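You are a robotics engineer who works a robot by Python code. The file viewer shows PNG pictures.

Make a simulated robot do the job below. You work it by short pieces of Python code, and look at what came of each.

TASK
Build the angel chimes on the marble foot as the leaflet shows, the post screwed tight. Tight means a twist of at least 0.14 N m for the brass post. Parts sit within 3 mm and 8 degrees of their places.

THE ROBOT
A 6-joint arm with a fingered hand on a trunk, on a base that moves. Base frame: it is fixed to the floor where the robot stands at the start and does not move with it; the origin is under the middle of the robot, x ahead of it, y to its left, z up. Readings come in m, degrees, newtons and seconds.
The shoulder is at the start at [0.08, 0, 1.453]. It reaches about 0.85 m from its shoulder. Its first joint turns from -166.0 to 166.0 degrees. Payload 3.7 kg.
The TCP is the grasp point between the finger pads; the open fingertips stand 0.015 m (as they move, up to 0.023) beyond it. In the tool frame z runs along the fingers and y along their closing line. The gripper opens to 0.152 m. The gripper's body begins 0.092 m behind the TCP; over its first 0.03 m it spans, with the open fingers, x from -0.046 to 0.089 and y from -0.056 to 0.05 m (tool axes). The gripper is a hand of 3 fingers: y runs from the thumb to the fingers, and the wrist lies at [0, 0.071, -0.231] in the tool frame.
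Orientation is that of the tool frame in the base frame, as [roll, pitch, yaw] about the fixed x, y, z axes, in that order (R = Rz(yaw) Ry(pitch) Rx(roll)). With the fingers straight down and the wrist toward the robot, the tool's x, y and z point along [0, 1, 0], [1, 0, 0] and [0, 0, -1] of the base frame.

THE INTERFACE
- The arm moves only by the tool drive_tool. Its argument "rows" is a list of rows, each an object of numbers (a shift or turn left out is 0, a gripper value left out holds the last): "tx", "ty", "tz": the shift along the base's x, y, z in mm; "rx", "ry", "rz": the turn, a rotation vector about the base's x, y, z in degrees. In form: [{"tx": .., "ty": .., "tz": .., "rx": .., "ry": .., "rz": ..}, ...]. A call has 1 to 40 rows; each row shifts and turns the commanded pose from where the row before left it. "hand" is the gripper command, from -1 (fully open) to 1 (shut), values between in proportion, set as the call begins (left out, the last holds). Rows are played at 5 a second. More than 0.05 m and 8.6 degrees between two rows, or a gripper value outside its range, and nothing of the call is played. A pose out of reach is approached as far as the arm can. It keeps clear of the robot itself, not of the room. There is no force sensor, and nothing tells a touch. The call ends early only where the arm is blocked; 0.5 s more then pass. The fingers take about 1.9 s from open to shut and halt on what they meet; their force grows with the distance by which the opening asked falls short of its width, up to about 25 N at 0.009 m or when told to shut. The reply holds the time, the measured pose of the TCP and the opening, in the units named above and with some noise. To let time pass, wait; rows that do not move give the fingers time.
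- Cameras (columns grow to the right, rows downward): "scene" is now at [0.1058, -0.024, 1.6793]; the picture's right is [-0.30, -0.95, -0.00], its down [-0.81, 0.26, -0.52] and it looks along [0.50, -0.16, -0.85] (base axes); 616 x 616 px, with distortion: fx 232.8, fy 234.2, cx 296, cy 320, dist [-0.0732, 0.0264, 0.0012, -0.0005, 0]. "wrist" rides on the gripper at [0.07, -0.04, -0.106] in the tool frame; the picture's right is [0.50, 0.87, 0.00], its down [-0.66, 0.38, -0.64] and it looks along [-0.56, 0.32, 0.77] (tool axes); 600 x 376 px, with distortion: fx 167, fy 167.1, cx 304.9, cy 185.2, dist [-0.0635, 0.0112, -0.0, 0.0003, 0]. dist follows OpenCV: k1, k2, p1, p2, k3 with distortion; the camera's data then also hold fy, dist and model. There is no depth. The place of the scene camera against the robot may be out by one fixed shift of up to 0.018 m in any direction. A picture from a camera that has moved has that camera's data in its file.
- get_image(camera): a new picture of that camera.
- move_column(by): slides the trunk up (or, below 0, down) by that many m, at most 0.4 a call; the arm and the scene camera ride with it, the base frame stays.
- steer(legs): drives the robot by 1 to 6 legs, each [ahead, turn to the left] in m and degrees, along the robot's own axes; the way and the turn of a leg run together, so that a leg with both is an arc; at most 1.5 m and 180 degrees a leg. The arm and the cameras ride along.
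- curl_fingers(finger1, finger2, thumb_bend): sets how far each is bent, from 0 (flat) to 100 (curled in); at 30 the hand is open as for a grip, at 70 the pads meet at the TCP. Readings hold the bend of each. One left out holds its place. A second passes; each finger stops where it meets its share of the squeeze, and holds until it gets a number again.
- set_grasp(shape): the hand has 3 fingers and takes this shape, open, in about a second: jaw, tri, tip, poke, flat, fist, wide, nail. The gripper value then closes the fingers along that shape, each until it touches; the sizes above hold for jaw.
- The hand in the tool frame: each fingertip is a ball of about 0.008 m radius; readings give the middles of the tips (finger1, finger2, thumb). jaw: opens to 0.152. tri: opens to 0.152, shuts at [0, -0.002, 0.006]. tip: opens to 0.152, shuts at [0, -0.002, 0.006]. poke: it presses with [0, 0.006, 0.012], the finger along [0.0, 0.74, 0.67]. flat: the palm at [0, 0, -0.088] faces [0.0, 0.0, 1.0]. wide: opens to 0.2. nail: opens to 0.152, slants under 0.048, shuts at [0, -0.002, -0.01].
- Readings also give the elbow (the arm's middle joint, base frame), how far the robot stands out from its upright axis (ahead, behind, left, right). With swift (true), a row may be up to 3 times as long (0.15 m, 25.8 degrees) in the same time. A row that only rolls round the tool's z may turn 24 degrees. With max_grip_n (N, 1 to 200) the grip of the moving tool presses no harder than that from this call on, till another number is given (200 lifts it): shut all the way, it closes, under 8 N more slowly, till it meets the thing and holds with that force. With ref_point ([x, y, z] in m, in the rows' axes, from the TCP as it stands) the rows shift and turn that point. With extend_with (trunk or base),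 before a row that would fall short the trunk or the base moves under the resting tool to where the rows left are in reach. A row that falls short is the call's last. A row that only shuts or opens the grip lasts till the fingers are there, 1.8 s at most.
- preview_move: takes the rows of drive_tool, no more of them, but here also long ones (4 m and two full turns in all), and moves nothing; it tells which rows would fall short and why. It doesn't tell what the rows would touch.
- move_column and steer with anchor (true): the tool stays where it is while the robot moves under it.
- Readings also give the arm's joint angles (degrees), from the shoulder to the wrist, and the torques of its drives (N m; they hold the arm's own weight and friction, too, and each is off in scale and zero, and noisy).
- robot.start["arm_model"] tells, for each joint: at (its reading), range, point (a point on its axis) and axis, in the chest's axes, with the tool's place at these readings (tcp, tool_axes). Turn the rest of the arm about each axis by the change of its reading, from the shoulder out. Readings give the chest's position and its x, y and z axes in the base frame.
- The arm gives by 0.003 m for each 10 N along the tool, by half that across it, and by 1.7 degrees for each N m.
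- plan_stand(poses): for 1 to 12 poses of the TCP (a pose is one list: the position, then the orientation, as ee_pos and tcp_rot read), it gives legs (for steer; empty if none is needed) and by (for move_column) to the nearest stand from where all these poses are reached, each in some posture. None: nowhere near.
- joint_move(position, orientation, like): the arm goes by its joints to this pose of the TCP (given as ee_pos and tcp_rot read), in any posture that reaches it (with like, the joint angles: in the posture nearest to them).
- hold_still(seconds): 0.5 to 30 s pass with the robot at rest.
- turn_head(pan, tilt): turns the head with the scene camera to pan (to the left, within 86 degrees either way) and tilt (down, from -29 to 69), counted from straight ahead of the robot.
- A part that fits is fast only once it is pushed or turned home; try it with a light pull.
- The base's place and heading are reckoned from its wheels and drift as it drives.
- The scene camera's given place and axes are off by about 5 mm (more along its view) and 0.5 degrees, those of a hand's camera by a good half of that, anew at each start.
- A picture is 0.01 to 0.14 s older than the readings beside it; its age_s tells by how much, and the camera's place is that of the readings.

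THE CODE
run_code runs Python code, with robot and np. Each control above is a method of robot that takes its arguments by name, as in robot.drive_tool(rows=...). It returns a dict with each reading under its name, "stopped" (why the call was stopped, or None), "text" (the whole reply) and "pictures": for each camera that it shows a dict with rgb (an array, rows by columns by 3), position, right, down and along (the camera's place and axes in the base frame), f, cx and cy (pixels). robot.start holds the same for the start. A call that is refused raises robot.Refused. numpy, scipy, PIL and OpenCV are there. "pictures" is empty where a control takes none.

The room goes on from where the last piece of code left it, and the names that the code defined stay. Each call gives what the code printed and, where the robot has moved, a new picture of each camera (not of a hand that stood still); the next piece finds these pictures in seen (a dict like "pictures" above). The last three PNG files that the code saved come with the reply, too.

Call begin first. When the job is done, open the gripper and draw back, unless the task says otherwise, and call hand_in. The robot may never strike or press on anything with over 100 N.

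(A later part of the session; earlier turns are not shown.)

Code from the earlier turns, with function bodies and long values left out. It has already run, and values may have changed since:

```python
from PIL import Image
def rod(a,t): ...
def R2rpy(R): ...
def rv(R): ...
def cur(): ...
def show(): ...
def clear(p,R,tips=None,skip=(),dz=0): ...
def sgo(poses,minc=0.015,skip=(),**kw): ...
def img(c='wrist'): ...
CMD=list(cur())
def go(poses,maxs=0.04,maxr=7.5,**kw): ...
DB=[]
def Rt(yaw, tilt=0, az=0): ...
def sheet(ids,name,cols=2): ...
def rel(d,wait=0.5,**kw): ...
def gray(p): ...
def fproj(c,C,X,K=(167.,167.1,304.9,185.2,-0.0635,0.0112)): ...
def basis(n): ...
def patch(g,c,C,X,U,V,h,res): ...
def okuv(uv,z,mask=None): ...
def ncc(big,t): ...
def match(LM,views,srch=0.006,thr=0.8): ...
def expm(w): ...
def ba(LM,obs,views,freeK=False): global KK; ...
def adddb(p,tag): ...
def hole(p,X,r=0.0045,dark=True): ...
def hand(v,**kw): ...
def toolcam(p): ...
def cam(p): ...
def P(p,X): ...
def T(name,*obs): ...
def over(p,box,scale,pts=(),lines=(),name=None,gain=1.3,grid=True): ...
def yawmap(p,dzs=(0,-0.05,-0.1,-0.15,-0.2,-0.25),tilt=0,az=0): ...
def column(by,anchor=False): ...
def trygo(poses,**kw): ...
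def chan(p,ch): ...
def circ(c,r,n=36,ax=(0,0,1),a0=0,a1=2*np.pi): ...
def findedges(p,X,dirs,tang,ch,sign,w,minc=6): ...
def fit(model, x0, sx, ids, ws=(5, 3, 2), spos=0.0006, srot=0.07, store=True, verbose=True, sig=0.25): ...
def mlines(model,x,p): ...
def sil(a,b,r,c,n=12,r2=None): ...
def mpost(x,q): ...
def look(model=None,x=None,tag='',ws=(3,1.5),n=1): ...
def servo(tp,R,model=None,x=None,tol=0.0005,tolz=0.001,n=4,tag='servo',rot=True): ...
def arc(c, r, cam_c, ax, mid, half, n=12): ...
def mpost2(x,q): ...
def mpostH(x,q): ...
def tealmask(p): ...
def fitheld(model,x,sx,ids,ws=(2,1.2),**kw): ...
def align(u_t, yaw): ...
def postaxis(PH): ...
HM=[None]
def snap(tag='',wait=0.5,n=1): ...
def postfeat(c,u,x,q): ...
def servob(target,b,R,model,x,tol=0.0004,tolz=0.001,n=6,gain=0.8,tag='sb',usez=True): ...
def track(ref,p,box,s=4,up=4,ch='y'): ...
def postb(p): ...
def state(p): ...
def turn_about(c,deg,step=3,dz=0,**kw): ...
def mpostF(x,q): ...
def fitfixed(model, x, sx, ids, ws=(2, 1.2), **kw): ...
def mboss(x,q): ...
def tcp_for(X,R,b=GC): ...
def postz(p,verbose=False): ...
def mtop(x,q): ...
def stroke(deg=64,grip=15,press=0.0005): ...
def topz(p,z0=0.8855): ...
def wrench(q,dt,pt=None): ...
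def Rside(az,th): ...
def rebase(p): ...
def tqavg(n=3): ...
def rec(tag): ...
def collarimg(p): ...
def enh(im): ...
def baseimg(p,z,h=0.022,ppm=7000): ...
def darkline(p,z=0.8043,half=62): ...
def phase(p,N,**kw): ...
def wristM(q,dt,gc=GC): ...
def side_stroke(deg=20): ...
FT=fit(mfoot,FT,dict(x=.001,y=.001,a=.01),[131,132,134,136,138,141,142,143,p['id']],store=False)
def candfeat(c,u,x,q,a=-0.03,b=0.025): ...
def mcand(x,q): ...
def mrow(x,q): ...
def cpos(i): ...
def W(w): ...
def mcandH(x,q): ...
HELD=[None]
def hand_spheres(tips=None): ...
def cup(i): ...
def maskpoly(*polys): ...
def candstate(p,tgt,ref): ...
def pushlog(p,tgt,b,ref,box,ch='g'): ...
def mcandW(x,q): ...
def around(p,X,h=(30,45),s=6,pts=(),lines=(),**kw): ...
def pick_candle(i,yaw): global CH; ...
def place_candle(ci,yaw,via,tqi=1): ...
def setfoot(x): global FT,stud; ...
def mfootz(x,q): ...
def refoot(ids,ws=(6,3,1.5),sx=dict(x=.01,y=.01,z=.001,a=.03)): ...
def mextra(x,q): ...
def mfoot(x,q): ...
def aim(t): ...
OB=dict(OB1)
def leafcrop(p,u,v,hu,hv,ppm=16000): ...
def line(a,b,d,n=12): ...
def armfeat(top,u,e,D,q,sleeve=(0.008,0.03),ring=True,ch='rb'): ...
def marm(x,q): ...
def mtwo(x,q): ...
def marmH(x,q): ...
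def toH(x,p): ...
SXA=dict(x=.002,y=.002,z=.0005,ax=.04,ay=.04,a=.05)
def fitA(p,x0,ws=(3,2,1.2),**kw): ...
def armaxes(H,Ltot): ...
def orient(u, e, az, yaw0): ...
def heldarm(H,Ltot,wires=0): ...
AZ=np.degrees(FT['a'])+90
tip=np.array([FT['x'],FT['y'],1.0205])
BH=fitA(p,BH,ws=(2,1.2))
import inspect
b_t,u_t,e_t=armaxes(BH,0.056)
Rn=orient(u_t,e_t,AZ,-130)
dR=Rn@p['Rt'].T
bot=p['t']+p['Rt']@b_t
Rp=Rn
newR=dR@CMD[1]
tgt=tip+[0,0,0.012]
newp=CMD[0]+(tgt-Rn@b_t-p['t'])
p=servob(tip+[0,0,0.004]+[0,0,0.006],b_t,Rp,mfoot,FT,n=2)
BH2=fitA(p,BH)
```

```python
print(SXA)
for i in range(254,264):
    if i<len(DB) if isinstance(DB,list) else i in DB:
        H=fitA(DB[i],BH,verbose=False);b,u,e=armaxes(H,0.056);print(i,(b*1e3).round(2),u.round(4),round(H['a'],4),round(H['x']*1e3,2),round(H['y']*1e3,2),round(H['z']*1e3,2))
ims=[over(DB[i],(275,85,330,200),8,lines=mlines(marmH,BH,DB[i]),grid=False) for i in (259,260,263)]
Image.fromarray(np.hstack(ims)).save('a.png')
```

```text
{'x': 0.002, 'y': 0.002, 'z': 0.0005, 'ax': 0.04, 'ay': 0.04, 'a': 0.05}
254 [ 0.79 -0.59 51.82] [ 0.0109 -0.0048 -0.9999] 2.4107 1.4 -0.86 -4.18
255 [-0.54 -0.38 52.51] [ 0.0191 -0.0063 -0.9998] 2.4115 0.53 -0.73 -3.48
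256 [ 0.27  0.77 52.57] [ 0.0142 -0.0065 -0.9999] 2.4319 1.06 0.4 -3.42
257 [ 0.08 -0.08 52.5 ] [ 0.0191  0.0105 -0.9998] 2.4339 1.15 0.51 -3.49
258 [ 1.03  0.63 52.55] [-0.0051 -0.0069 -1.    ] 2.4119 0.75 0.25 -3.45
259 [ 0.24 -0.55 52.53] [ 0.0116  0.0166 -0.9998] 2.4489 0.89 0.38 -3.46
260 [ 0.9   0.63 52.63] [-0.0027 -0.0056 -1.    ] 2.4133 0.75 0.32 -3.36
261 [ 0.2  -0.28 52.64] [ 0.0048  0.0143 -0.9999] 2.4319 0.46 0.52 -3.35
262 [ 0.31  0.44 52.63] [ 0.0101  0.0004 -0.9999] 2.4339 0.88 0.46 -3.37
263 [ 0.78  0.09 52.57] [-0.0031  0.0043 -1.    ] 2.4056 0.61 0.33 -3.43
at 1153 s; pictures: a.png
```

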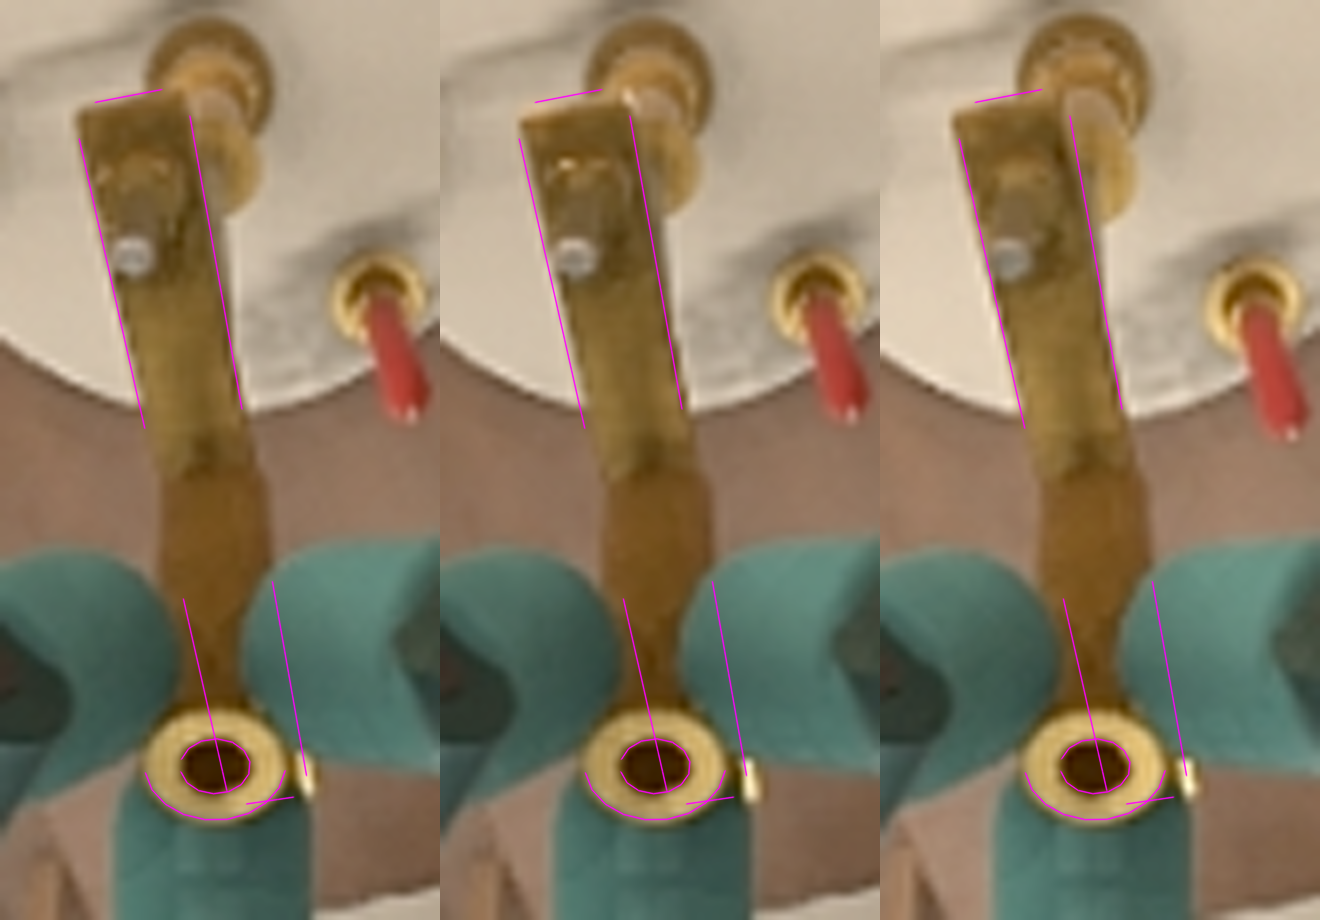

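```python
Hs=[fitA(DB[i],BH,verbose=False) for i in range(256,264)]
BH={k:np.mean([h[k] for h in Hs]) for k in BH}
b_t,u_t,e_t=armaxes(BH,0.056);print(b_t,u_t,BH['a'])
Rn=orient(u_t,e_t,AZ,-130);p=DB[263];dR=Rn@p['Rt'].T;print(np.degrees(rv(dR)));Rp=Rn
go([(CMD[0]+(tip+[0,0,0.005]-Rn@b_t-p['t']),dR@CMD[1])],maxs=0.008)
p=servob(tip+[0,0,0.003],b_t,Rp,mfoot,FT,n=4,tolz=0.0015)
ref=p;box=(283,98,300,125)
t0=tqavg(2);print(t0)
for k in range(4):
    go([(CMD[0]+[0,0,-0.002],CMD[1])])
    p=look(mfoot,FT,'ins');d=pushlog(p,tip,b_t,ref,box,ch='rb')
    if p['tq'][1]<t0[1]-4 or np.abs(d).max()>1.5: break
Image.fromarray(np.hstack([over(q,(275,85,330,200),8,grid=False) for q in (ref,p)])).save('a.png')
```

```text
[0.0005 0.0002 0.0526] [ 0.0061  0.0034 -1.    ] 2.42641798184495
[-0.6796 -0.8965 -1.2018]
264 sb ee [ 0.8126 -0.4383  1.0785] err mm [-1.9 -0.9  0.9] deg [-0.09  0.5   0.42] chest [ 0.1329 -0.3544  1.3562]
   off mm [ 1.23  0.19 -1.95] deg [ 0.33 -0.2  -0.28]
265 sb ee [ 0.8143 -0.4392  1.0759] err mm [-1.1 -2.  -0.1] deg [-0.09  0.5   0.42] chest [ 0.1329 -0.3544  1.3562]
   off mm [ 0.21 -0.39 -0.07] deg [ 0.33 -0.17 -0.25]
266 sb ee [ 0.8143 -0.4392  1.0758] err mm [-1.3 -1.7 -0.2] deg [-0.09  0.5   0.42] chest [ 0.1329 -0.3545  1.3562]
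   off mm [ 0.23 -0.35  0.02] deg [ 0.32 -0.18 -0.23]
267 sb ee [ 0.8148 -0.4388  1.0759] err mm [-1.  -1.  -0.1] deg [-0.09  0.5   0.42] chest [ 0.1329 -0.3545  1.3562]
   off mm [-0.86  0.24 -0.18] deg [ 0.32 -0.17 -0.27]
268 sb ee [ 0.8142 -0.4387  1.0765] err mm [-0.9 -1.1  0.7] deg [-0.09  0.5   0.42] chest [ 0.1329 -0.3545  1.3562]
   off mm [-0.09 -0.06 -0.46] deg [ 0.3  -0.21 -0.25]
[ 0.405 27.305  0.4    5.815 -0.395  0.59   0.005]
269 ins ee [ 0.8143 -0.4388  1.0744] err mm [-0.8 -1.2  0.6] deg [-0.09  0.5   0.42] chest [ 0.1329 -0.3545  1.3562]
   depth [ 0.24 -0.36  1.46] slip px [-0.91 -0.45] 0.95 lag 0.7 tq [ 0.39 27.08  5.84 -0.4   0.59]
270 ins ee [ 0.8147 -0.4394  1.0723] err mm [-0.4 -1.8  0.5] deg [-0.09  0.5   0.42] chest [ 0.1329 -0.3545  1.3562]
   depth [ 0.39 -0.33 -1.2 ] slip px [-0.64  0.28] 0.96 lag 0.0 tq [ 0.55 26.61  5.69 -0.38  0.66]
271 ins ee [ 0.8132 -0.4382  1.0687] err mm [-1.9 -0.6 -1.1] deg [-0.09  0.5   0.42] chest [ 0.1329 -0.3545  1.3562]
   depth [-0.52  0.06 -3.47] slip px [-0.95  0.09] 0.96 lag -0.2 tq [ 0.44 27.48  5.95 -0.38  0.59]
272 ins ee [ 0.8136 -0.4382  1.0676] err mm [-1.5 -0.6 -0.2] deg [-0.09  0.5   0.42] chest [ 0.1329 -0.3545  1.3562]
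   depth [ 0.28  0.33 -5.31] slip px [-0.78 -0.54] 0.96 lag -0.1 tq [ 0.38 27.06  5.93 -0.33  0.61]
at 1165 s; pictures: scene, wrist, a.png
```

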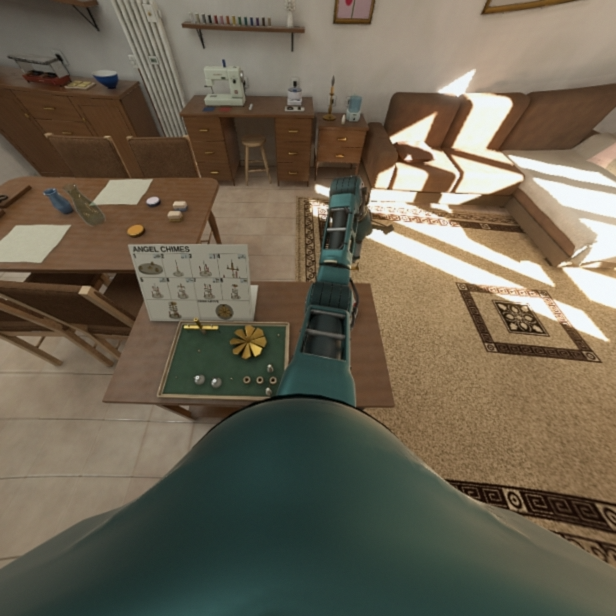

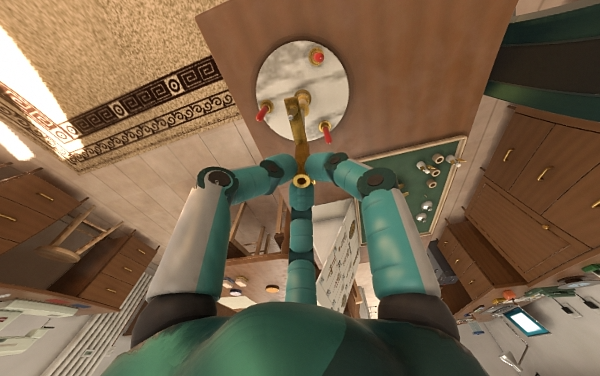

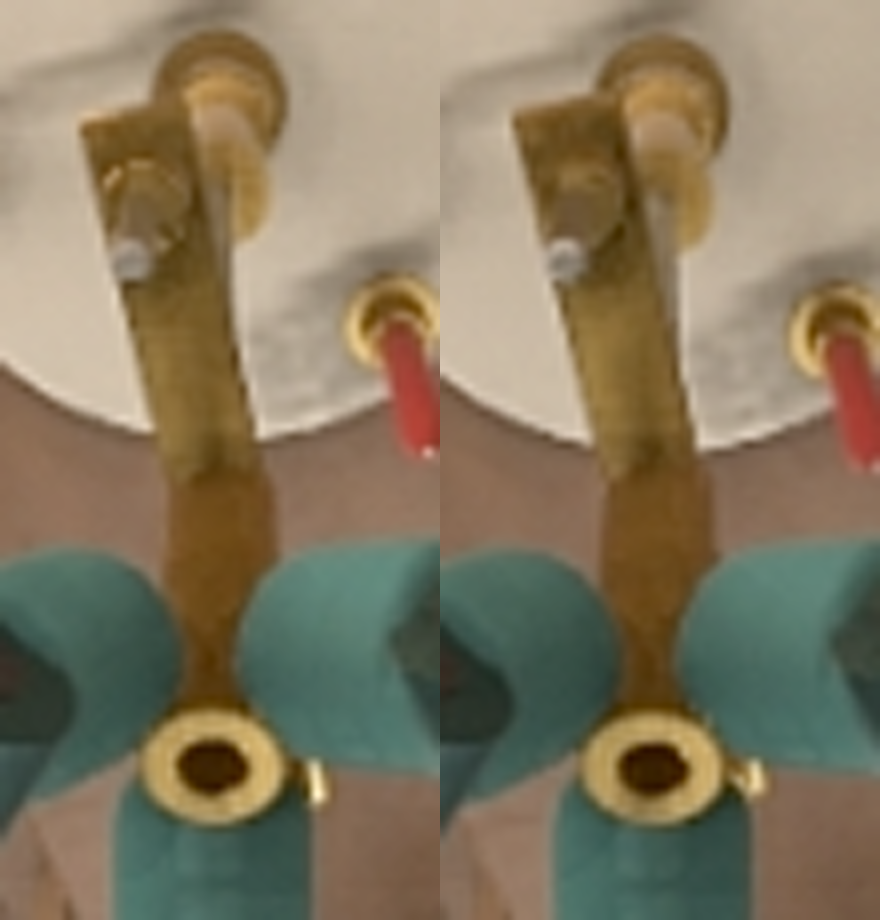

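```python
ref=p
for dz in (0.004,0.006,0.01,0.012,0.015,0.02,0.025,0.025):
    w=p['t']+p['Rt']@b_t;ex=(tip-w);ex[2]=0
    ex=np.clip(ex*0.4,-0.0005,0.0005)
    go([(CMD[0]+ex+[0,0,-dz],CMD[1])],maxs=0.005)
    p=look(mfoot,FT,'ins');d=pushlog(p,tip,b_t,ref,box,ch='rb')
    if p['tq'][1]<t0[1]-5 or np.abs(d).max()>3: break
show()
over(p,(200,20,400,220),5,lines=mlines(mfoot,FT,p),name='a.png');
```

```text
273 ins ee [ 0.8141 -0.4383  1.0641] err mm [-0.9 -0.5  0.3] deg [-0.09  0.5   0.42] chest [ 0.1329 -0.3545  1.3562]
   depth [ 0.22  0.6  -8.97] slip px [-0.15 -0.31] 0.98 lag 0.3 tq [ 0.41 27.71  5.96 -0.33  0.67]
274 ins ee [ 0.8148 -0.4386  1.0588] err mm [-0.1 -0.6  1. ] deg [-0.09  0.5   0.42] chest [ 0.1329 -0.3545  1.3562]
   depth [  0.48  -0.18 -14.15] slip px [0.31 0.29] 0.97 lag 1.1 tq [ 0.25 27.12  6.05 -0.39  0.63]
275 ins ee [ 0.8143 -0.4389  1.0475] err mm [-0.4 -1.  -0.3] deg [-0.09  0.5   0.42] chest [ 0.1329 -0.3545  1.3562]
   depth [  0.2   -0.21 -24.77] slip px [-0.01  0.34] 0.97 lag 0.5 tq [ 0.35 26.98  6.13 -0.37  0.64]
276 ins ee [ 0.8142 -0.4386  1.036 ] err mm [-0.4 -0.8  0.2] deg [-0.11 -0.    0.33] chest [ 0.1328 -0.3544  1.3562]
   depth [  0.53  -0.54 -36.54] slip px [0.26 0.64] 0.93 lag 0.7 tq [ 0.56 27.6   5.88 -0.44  0.71]
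277 ins ee [ 0.8143 -0.4386  1.0231] err mm [-0.1 -1.   2.3] deg [-0.11 -0.    0.33] chest [ 0.1329 -0.3544  1.3562]
   depth [  0.2   -0.24 -50.63] slip px [-0.48  0.21] 0.94 lag 1.6 tq [ 0.36 26.73  6.05 -0.44  0.63]
278 ins ee [ 0.8142 -0.4384  1.0027] err mm [-0.1 -0.9  1.9] deg [-0.11 -0.    0.43] chest [ 0.133  -0.3545  1.3562]
   depth [ -0.09  -0.2  -71.24] slip px [-0.02  0.4 ] 0.94 lag 1.0 tq [ 0.4  27.06  6.31 -0.39  0.58]
279 ins ee [ 0.815  -0.4393  0.978 ] err mm [ 0.6 -1.9  2.2] deg [-0.11 -0.    0.33] chest [ 0.1328 -0.3544  1.3562]
   depth [  0.48  -0.91 -95.32] slip px [-0.47  0.88] 0.86 lag 1.9 tq [ 0.5  26.62  6.42 -0.47  0.71]
280 ins ee [ 0.8128 -0.439   0.9533] err mm [-1.4 -1.9  2.5] deg [-0.11 -0.    0.33] chest [ 0.1331 -0.3546  1.3562]
   depth [  -0.45   -0.31 -120.7 ] slip px [-0.87  0.47] 0.85 lag 1.5 tq [ 0.21 25.29  5.97 -0.31  0.31]
t 1179.0 pos [0.8128, -0.439, 0.9533] rot [-179.7, -0.4, -129.4] w 0.0132 bend [68.0, 68.0, 67.0] q [12.1, 50.1, 0.0, 51.2, -22.6, -68.6, -143.0] chest [0.1331, -0.3546, 1.3562]
at 1179 s; pictures: scene, wrist, a.png
```

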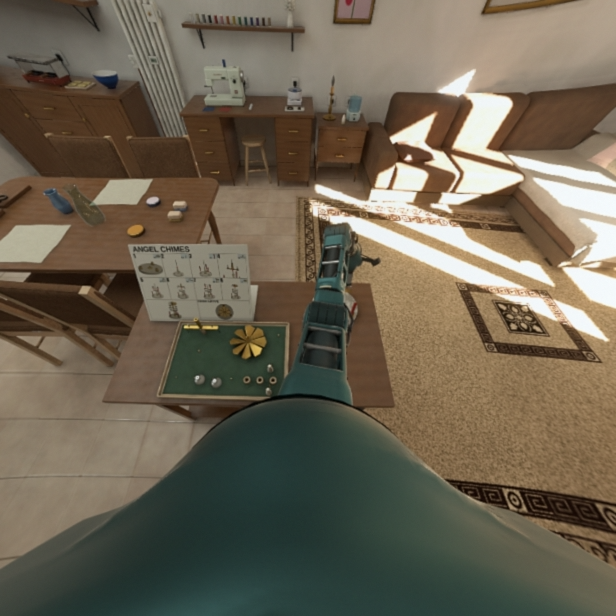

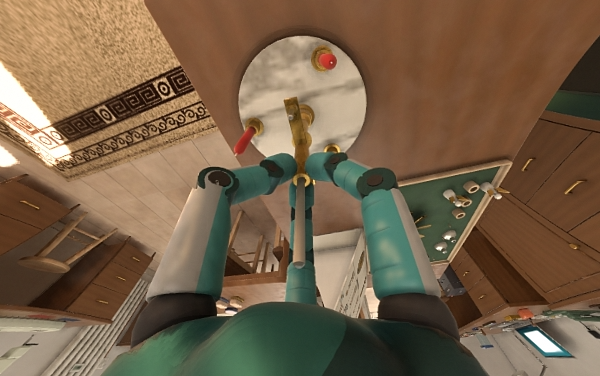

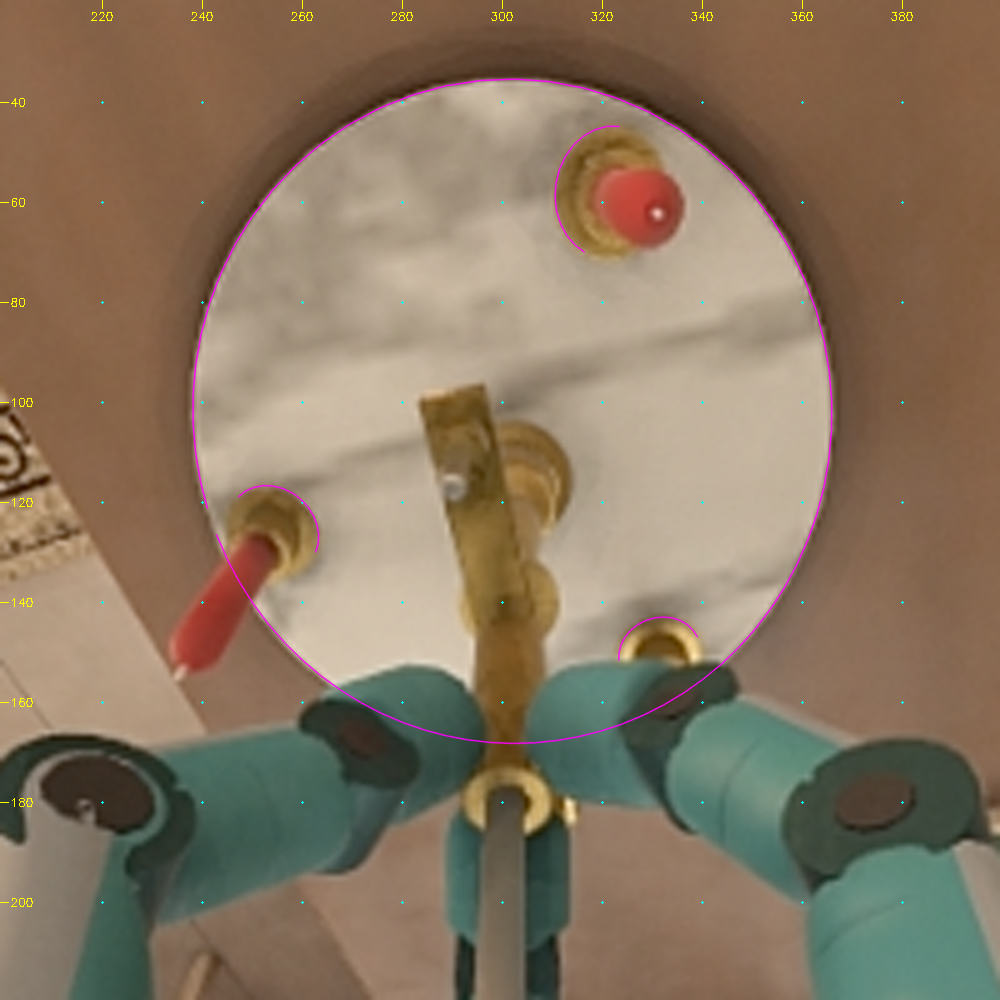

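```python
H=fitA(p,BH);b,u,e=armaxes(H,0.056);w=p['Rt']@e;print('bar az',np.degrees(np.arctan2(w[1],w[0]))%180,AZ)
go([(CMD[0]+[0.0005,0.0002,-0.009],CMD[1])],maxs=0.004)
p=look(mfoot,FT,'ins');d=pushlog(p,tip,b_t,ref,box,ch='rb')
H=fitA(p,BH);b,u,e=armaxes(H,0.056);w=p['Rt']@e;print('bar az',np.degrees(np.arctan2(w[1],w[0]))%180,AZ, 'bottom',p['t']+p['Rt']@b)
over(p,(220,60,380,330),4,lines=mlines(marmH,H,p),pts=[tip],name='a.png');
```

```text
edges 27 med px 0.159 x=0.0010(0.34) y=-0.0001(0.20) z=-0.0034(0.48) ax=0.0083(5.89) ay=-0.0149(5.21) a=2.4059(3.22)
bar az 92.70135726390443 91.41560565547447
281 ins ee [ 0.8133 -0.4383  0.9427] err mm [-1.4 -1.4  0.9] deg [-0.11 -0.    0.33] chest [ 0.1327 -0.3547  1.3562]
   depth [   0.61    0.04 -130.37] slip px [-0.13 -0.04] 0.84 lag 0.9 tq [-0.2  26.51  6.43 -0.13  0.77]
edges 29 med px 0.170 x=0.0011(0.34) y=0.0000(0.20) z=-0.0035(0.47) ax=0.0037(5.81) ay=-0.0165(4.92) a=2.4131(3.60)
bar az 92.36341146796724 91.41560565547447 bottom [ 0.8126 -0.4391  0.8902]
at 1181 s; pictures: scene, wrist, a.png
```

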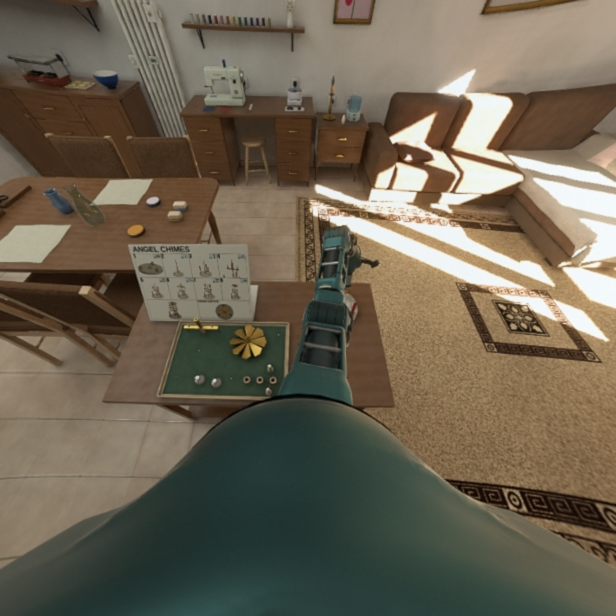

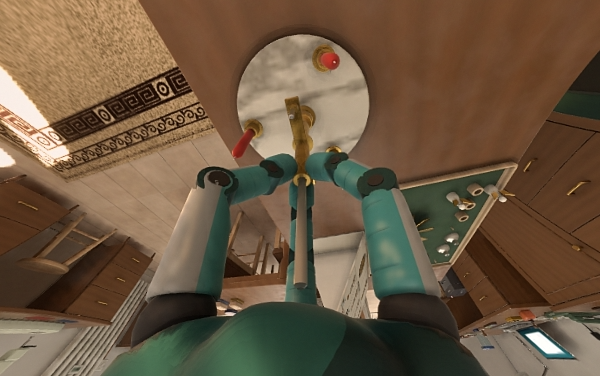

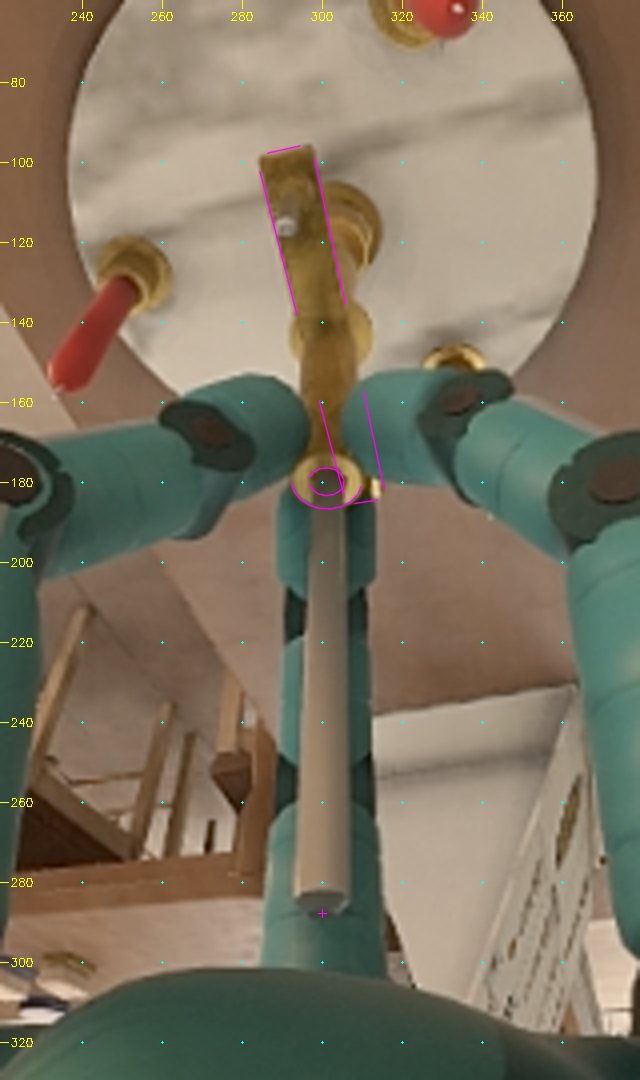

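```python
turn_about(tip,-1.0)
t1=tqavg(2);print(t1)
ref=look(mfoot,FT,'ins')
for k in range(4):
    go([(CMD[0]+[0,0,-0.0015],CMD[1])])
    p=look(mfoot,FT,'ins');d=pushlog(p,np.r_[tip[:2],0.8851],b_t,ref,(291,170,312,190),ch='rb')
    if p['tq'][1]<t1[1]-3 or np.abs(d).max()>1.0: break
over(p,(220,60,380,330),4,pts=[tip],name='a.png');
```

```text
[-0.185 26.87   0.415  6.435 -0.205  0.69   0.09 ]
282 ins ee [ 0.813  -0.4383  0.9429] err mm [-1.7 -1.4  1.1] deg [-0.17 -0.08  0.43] chest [ 0.1329 -0.3547  1.3562]
283 ins ee [ 0.8131 -0.4389  0.9396] err mm [-1.6 -2.  -0.7] deg [-0.17 -0.08  0.43] chest [ 0.1328 -0.3547  1.3562]
   depth [0.17 0.05 3.47] slip px [-0.08  0.1 ] 1.0 lag 0.8 tq [-0.14 25.8   6.13 -0.13  0.58]
284 ins ee [ 0.8132 -0.4384  0.9395] err mm [-1.5 -1.5  0.7] deg [-0.17 -0.08  0.43] chest [ 0.1328 -0.3547  1.3562]
   depth [0.09 0.13 2.64] slip px [-0.12  0.1 ] 1.0 lag 1.5 tq [-0.22 25.99  5.99 -0.11  0.5 ]
285 ins ee [ 0.8135 -0.437   0.9375] err mm [-1.2 -0.1  0.2] deg [-0.17 -0.08  0.43] chest [ 0.1322 -0.3564  1.3554]
   depth [0.5  0.42 1.11] slip px [ 0.08 -0.21] 1.0 lag 1.4 tq [-0.87 25.79  6.11  0.29  0.69]
286 ins ee [ 0.8139 -0.4375  0.9362] err mm [-0.8 -0.6  0.4] deg [-0.17 -0.08  0.43] chest [ 0.1318 -0.3562  1.3554]
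   depth [ 0.81  0.31 -0.36] slip px [0.18 0.  ] 1.0 lag 1.5 tq [-0.8  24.45  5.57  0.31  0.68]
at 1188 s; pictures: scene, wrist, a.png
```

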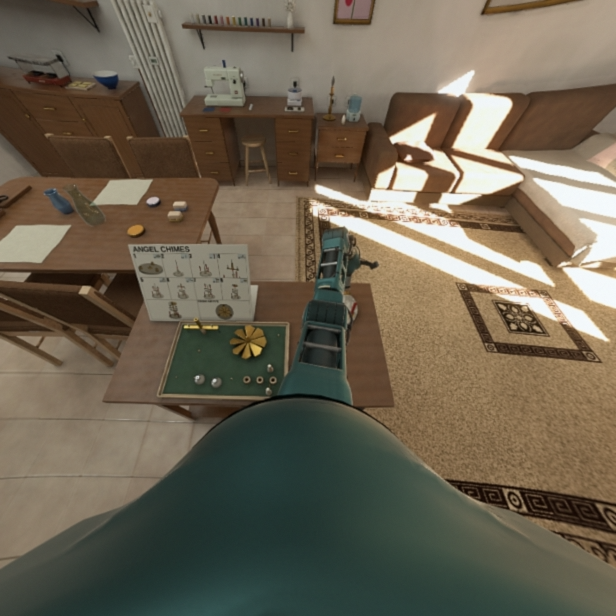

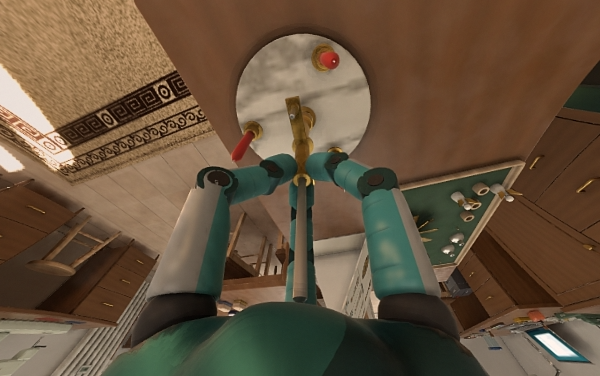

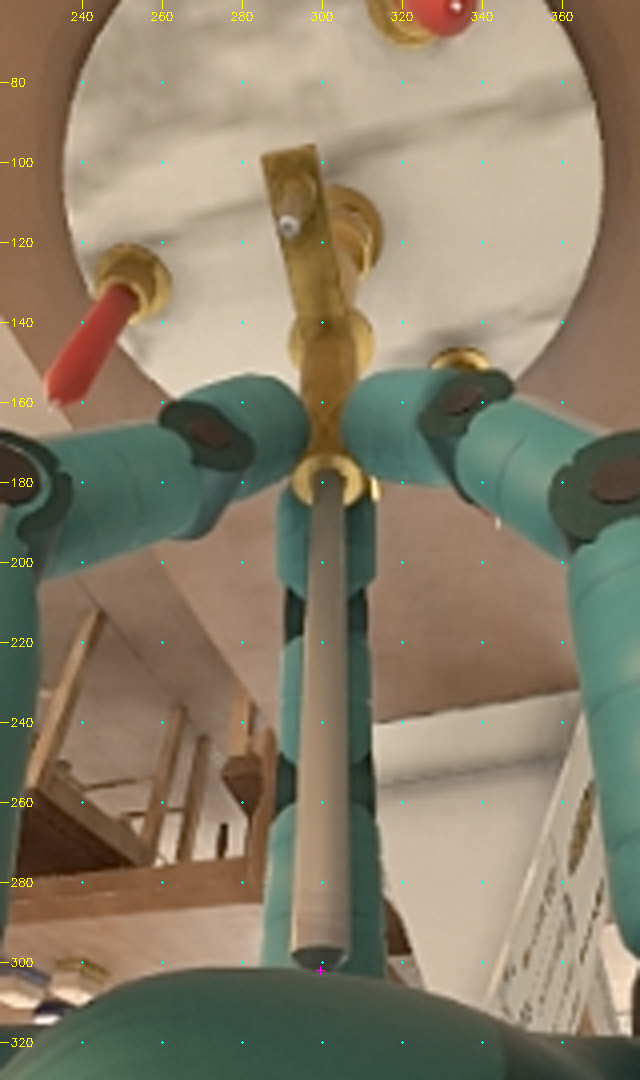

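```python
go([(CMD[0]+[0,0,0.0006],CMD[1])])
hand(W(0.018));hand(W(0.028));HELD[0]=None;HM[0]=None
pa=look(mfoot,FT,'rel')
go([(CMD[0]+[0,0,0.04],CMD[1])],maxs=0.01)
pb=look(mfoot,FT,'rel')
go([(CMD[0]+[0,0,0.075],CMD[1])],maxs=0.015)
pc=look(mfoot,FT,'rel')
Image.fromarray(np.hstack([over(q,(250,60,360,220),4,grid=False) for q in (pa,pb,pc)])).save('a.png');show()
```

```text
287 rel ee [ 0.815  -0.4372  0.937 ] err mm [ 0.3 -0.3  0.6] deg [-0.17 -0.08  0.43] chest [ 0.1327 -0.3545  1.3545]
288 rel ee [ 0.8142 -0.4374  0.9775] err mm [-0.5 -0.5  1.1] deg [-0.24 -0.15  0.33] chest [ 0.1326 -0.3546  1.3545]
289 rel ee [ 0.8143 -0.4385  1.0508] err mm [-0.4 -1.6 -0.6] deg [-0.17 -0.08  0.33] chest [ 0.1326 -0.3546  1.3545]
t 1194.0 pos [0.8143, -0.4385, 1.0508] rot [-179.6, -0.4, -130.4] w 0.0281 bend [63.0, 63.0, 63.0] q [12.1, 55.3, 0.0, 62.1, -21.7, -83.9, -148.3] chest [0.1326, -0.3546, 1.3545]
at 1194 s; pictures: scene, wrist, a.png
```

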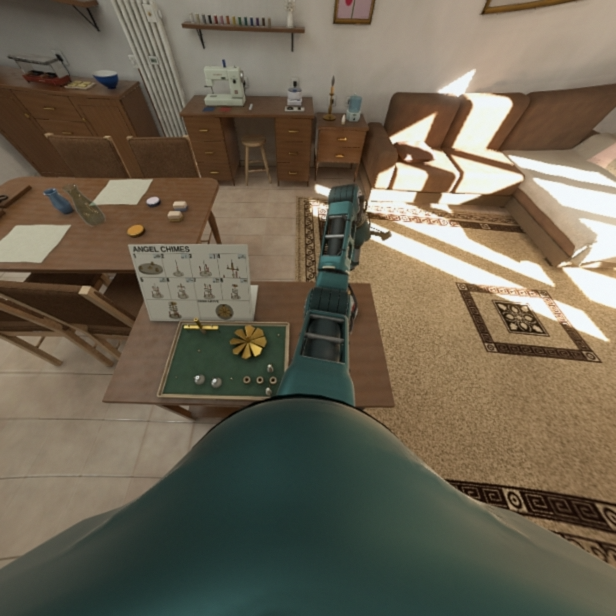

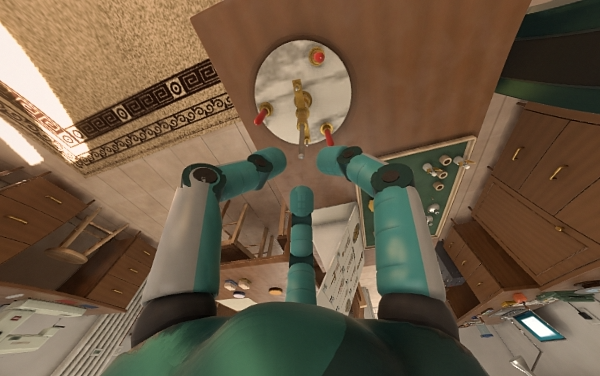

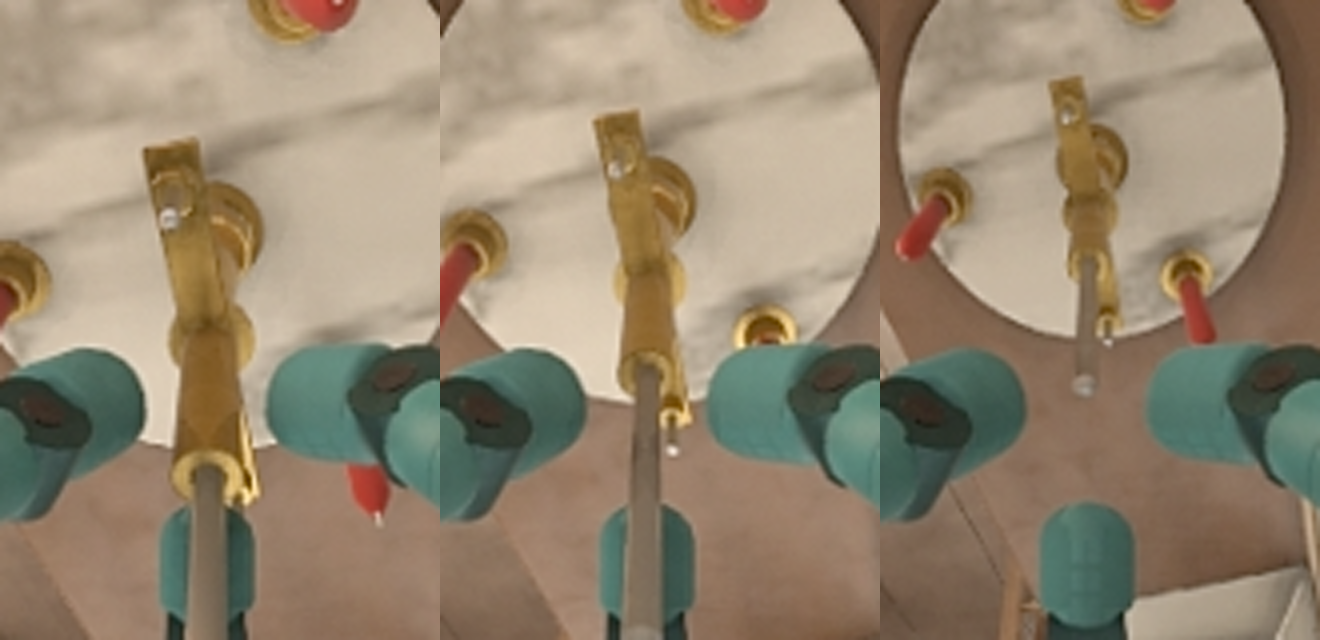

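```python
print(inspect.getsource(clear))
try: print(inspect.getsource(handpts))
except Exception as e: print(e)
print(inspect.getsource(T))
OB['barm']=(tip[0],tip[1],0.007,0.942)
for i,s in enumerate((-1,-0.5,0.5,1)):
    c=tip+0.042*s*np.array([np.cos(np.radians(AZ)),np.sin(np.radians(AZ)),0]);OB['bb%d'%i]=(c[0],c[1],0.007,0.916 if abs(s)==1 else 0.892)
for off in ([0,0.06,1.0],[0,-0.06,1.0],[0,0.04,0.92],[0,-0.04,0.92],[0.05,0,1.05],[-0.05,0,1.05]):
    print(off);yawmap(np.r_[tip[:2]+off[:2],off[2]],dzs=(0,))
```

```text
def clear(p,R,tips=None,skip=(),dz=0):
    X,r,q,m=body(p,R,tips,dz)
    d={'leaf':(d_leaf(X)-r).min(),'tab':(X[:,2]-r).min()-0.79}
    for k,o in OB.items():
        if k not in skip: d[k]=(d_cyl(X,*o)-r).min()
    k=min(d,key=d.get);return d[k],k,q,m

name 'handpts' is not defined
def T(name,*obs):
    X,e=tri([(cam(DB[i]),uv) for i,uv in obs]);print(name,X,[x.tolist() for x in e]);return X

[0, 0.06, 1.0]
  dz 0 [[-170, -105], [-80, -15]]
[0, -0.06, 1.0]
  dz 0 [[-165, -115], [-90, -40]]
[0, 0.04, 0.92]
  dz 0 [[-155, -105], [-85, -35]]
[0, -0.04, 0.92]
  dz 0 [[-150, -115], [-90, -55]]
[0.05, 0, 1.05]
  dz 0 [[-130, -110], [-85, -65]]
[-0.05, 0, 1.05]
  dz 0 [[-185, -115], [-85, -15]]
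at 1194 s; pictures: none, as the robot has not moved
```

```python
ids=[287,288,289]
hand(W(0.06))
for off,yaw in (([-0.05,0,1.05],-178),([-0.05,-0.03,1.02],-170),([-0.01,0.06,1.045],-165),([0.03,0.03,1.05],-118)):
    tp=np.r_[tip[:2]+off[:2],off[2]]
    up=np.r_[CMD[0][:2],max(CMD[0][2],1.05)]
    if trygo([(up,CMD[1]),(np.r_[tp[:2],1.05],Rt(yaw)),(tp,Rt(yaw))],minc=0.008):
        p=look(mfoot,FT,'pins',n=2);ids.append(p['id'])
print(ids)
Image.fromarray(np.hstack([around(DB[i],np.r_[tip[:2],0.905],h=(50,60),s=4) for i in ids[3:]])).save('a.png')
```

```text
clear 0.024 post margin 6.4 jump 2.5 q_end [  10.   55.    0.   62.  -41. -109. -111.]
290 pins ee [ 0.7622 -0.4403  1.0499] err mm [-0.6 -1.1 -0.1] deg [0.  0.  0.6] chest [ 0.1327 -0.3546  1.3545]
clear 0.007 post margin 6.4 jump 3.0 q_end [  13.   51.    0.   63.  -38. -100. -118.]
path not safe
clear 0.017 post margin 6.4 jump 2.1 q_end [   4.   61.    0.   49.  -38.  -98. -111.]
291 pins ee [ 0.8013 -0.3792  1.0444] err mm [-1.5  0.  -0.6] deg [0.26 0.17 0.3 ] chest [ 0.1327 -0.3543  1.3545]
clear 0.015 post margin 16.1 jump 3.0 q_end [  11.   60.    0.   52.  -15.  -75. -156.]
292 pins ee [ 0.8406 -0.4099  1.0497] err mm [-2.2 -0.7 -0.3] deg [-0.17  0.32  0.5 ] chest [ 0.1327 -0.3546  1.3545]
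[287, 288, 289, 290, 291, 292]
at 1202 s; pictures: scene, wrist, a.png
```

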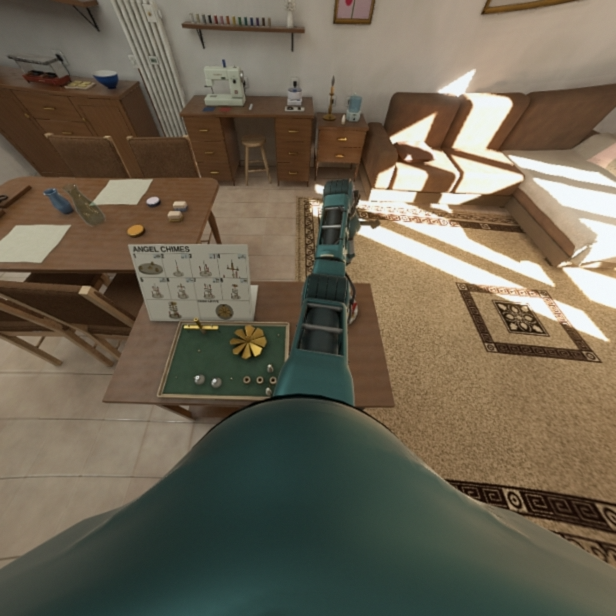

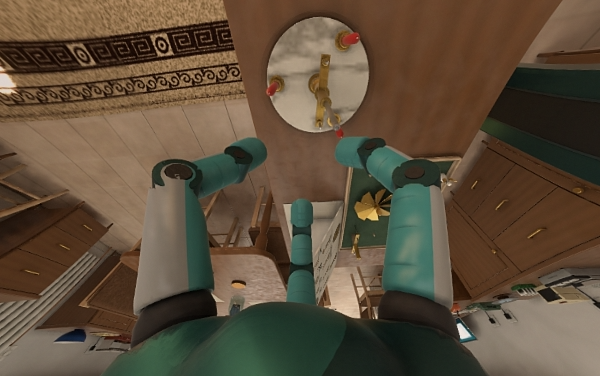

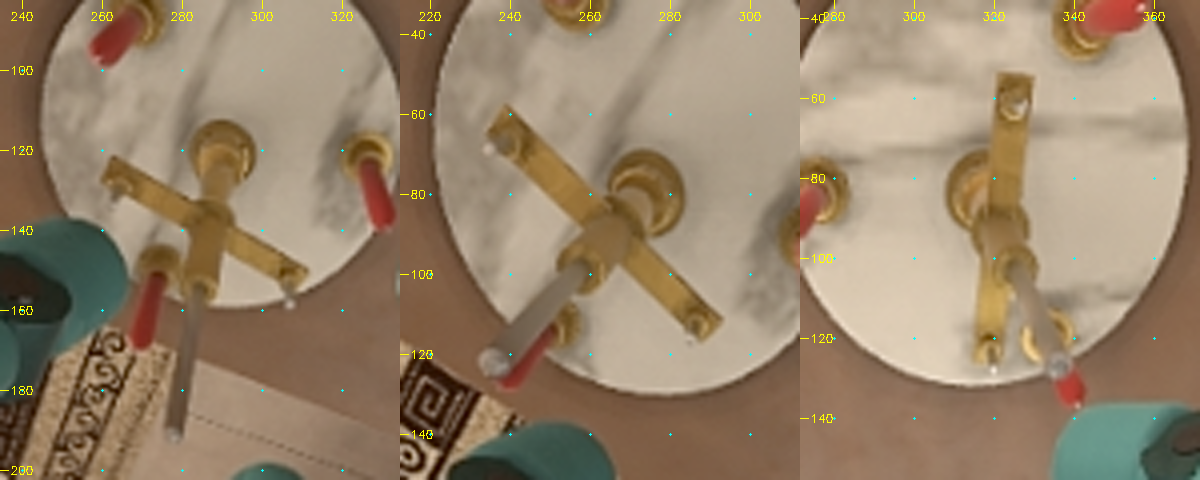

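```python
BA1=dict(BH,x=tip[0],y=tip[1],z=0.941,a=np.radians(AZ));BA1.pop('ax');BA1.pop('ay')
def marm2(x,q): return armfeat(np.array([x['x'],x['y'],x['z']]),np.array([0,0,1.]),np.array([np.cos(x['a']),np.sin(x['a']),0]),x,q,sleeve=(0.004,0.02),ring=False)
BA1=fitfixed(marm2,BA1,dict(x=.002,y=.002,z=.002,a=.05,L=.001,w=.0005),ids,ws=(3,2,1.2))
print(np.degrees(BA1['a']))
eb=np.array([np.cos(BA1['a']),np.sin(BA1['a']),0]);c0=np.array([BA1['x'],BA1['y'],0.9145])
pinS=c0-0.0405*eb;pinN=c0+0.0405*eb
rows=[]
for X in (pinS,pinN):
    rows.append(np.hstack([around(DB[i],X-[0,0,0.005],h=(11,13),s=10,pts=[X],lines=mlines(marm2,BA1,DB[i]),grid=False) for i in ids]))
Image.fromarray(np.vstack(rows)).save('a.png')
for X in (pinS,pinN): print([P(DB[i],X).round(1) for i in ids])
```

```text
edges 323 med px 0.151 x=0.8129(0.03) y=-0.4387(0.06) z=0.9398(0.16) a=1.5661(1.10) L=0.0481(0.07) w=0.0059(0.03)
89.72896353037311
[array([292. , 113.8]), array([293.5, 101.3]), array([296.2,  88.3]), array([261.7, 133.7]), array([234.6,  68.2]), array([327.3,  61.8])]
[array([309.2, 194.5]), array([307.8, 172.1]), array([306.7, 145.3]), array([307. , 158.9]), array([285.9, 117. ]), array([320. , 128.1])]
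at 1202 s; pictures: a.png
```

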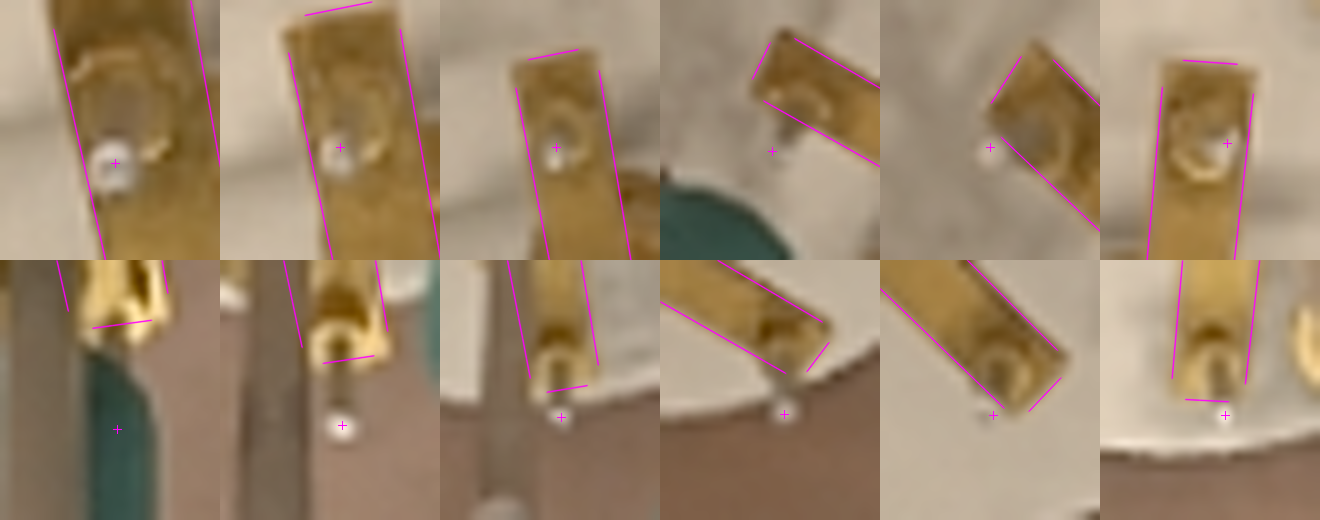

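```python
pinS=T('pinS',(287,(291.8,114.0)),(288,(293.3,102.0)),(289,(296.0,89.1)),(291,(234.7,68.7)),(292,(326.8,62.5)))
pinN=T('pinN',(288,(307.8,172.2)),(289,(306.7,145.2)),(290,(306.9,158.6)),(292,(320.0,127.8)))
print(np.linalg.norm(pinS-pinN),(pinS+pinN)/2)
tp2=T('tip',(289,(301.3,156.0)),(290,(278.2,191)),(291,(235.8,121.5)),(292,(336.5,127.0)))
for nm,c in (('b1',(0.448,0.017,0.82)),('b2',(0.4455,-0.045,0.82))):
    print(nm);yawmap(c,dzs=(0,-0.05,-0.1))
for nm,c in (('S',pinS),('N',pinN)):
    for tl,az in ((0,0),(10,90),(10,-90),(10,0),(10,180)):
        print(nm,tl,az,end='');yawmap(c+[0,0,0.005],dzs=(0,),tilt=tl,az=az)
```

```text
pinS [ 0.8131 -0.4786  0.9142] [[-0.1, 0.6], [-0.0, -0.1], [-0.0, -0.3], [0.2, 0.1], [0.1, -0.1]]
pinN [ 0.8131 -0.3983  0.9143] [[-0.0, -0.3], [0.0, -0.0], [0.0, 0.2], [0.1, 0.2]]
0.08030820781809773 [ 0.8131 -0.4385  0.9143]
tip [ 0.8121 -0.439   1.0184] [[0.3, -0.3], [-0.8, -0.0], [0.9, 0.8], [0.1, 0.1]]
b1
  dz 0 [[-145, -45], [-20, 80]]
  dz -0.05 [[-125, -45], [-20, 60]]
  dz -0.1 [[-115, -45], [-20, 50]]
b2
  dz 0 [[-135, -50], [-25, 65]]
  dz -0.05 [[-125, -50], [-25, 50]]
  dz -0.1 [[-110, -50], [-25, 35]]
S 0 0  dz 0 [[-150, -115], [-90, -55]]
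S 10 90  dz 0 [[-145, -115], [-95, -75]]
S 10 -90  dz 0 [[-145, -110], [-90, -45]]
S 10 0  dz 0 [[-180, -115], [-90, -25]]
S 10 180  dz 0 []
N 0 0  dz 0 [[-155, -105], [-85, -35]]
N 10 90  dz 0 [[-155, -110], [-85, -50]]
N 10 -90  dz 0 [[-145, -105], [-80, -30]]
N 10 0  dz 0 [[-185, -105], [-85, -5]]
N 10 180  dz 0 []
at 1202 s; pictures: none, as the robot has not moved
```

```python
OB['bb0']=(pinS[0],pinS[1],0.007,0.916);OB['bb3']=(pinN[0],pinN[1],0.007,0.916)
hand(W(0.05))
bids=[]
sgo([(np.array([0.84,-0.40,1.07]),Rt(-118)),(np.array([0.65,-0.25,1.05]),Rt(-110)),(np.array([0.47,-0.03,0.95]),Rt(-100))])
for tp,yaw in (([0.45,0.03,0.86],-100),([0.45,-0.035,0.85],-125),([0.43,-0.03,0.85],-60),([0.42,0.03,0.85],-60)):
    if trygo([(np.array(tp),Rt(yaw))]):
        p=look(None,None,'bell',n=2);bids.append(p['id'])
sheet(bids,'a.png')
```

```text
clear 0.025 post margin 4.0 jump 4.1 q_end [ -53.   21.    0.  108.  -39. -108. -129.]
clear 0.034 b1 margin 7.9 jump 2.4 q_end [ -59.   23.    0.   84.  -38.  -94. -110.]
293 bell ee [0.4518 0.0279 0.8582] err mm [ 1.8 -2.1 -1.8] deg [-0.26  0.25  0.4 ] chest [ 0.1326 -0.3541  1.3545]
clear 0.025 b1 margin 6.8 jump 1.9 q_end [ -56.   18.    0.   90.  -41. -108.  -95.]
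294 bell ee [ 0.4497 -0.0339  0.8489] err mm [-0.3  1.1 -1.1] deg [ 0.08 -0.06  0.3 ] chest [ 0.1326 -0.3544  1.3545]
clear 0.023 b1 margin 8.6 jump 3.0 q_end [ -54.    6.    0.  107.  -19.  -77. -150.]
295 bell ee [ 0.4294 -0.0297  0.8502] err mm [-0.6  0.3  0.2] deg [ 0.05 -0.09  0.3 ] chest [ 0.1325 -0.3545  1.3545]
clear 0.023 b1 margin 22.7 jump 1.7 q_end [ -59.   14.    0.   96.  -23.  -76. -144.]
296 bell ee [0.4201 0.0305 0.8501] err mm [0.1 0.5 0.1] deg [ 0.14 -0.04  0.3 ] chest [ 0.1316 -0.3553  1.3551]
at 1215 s; pictures: scene, wrist, a.png
```

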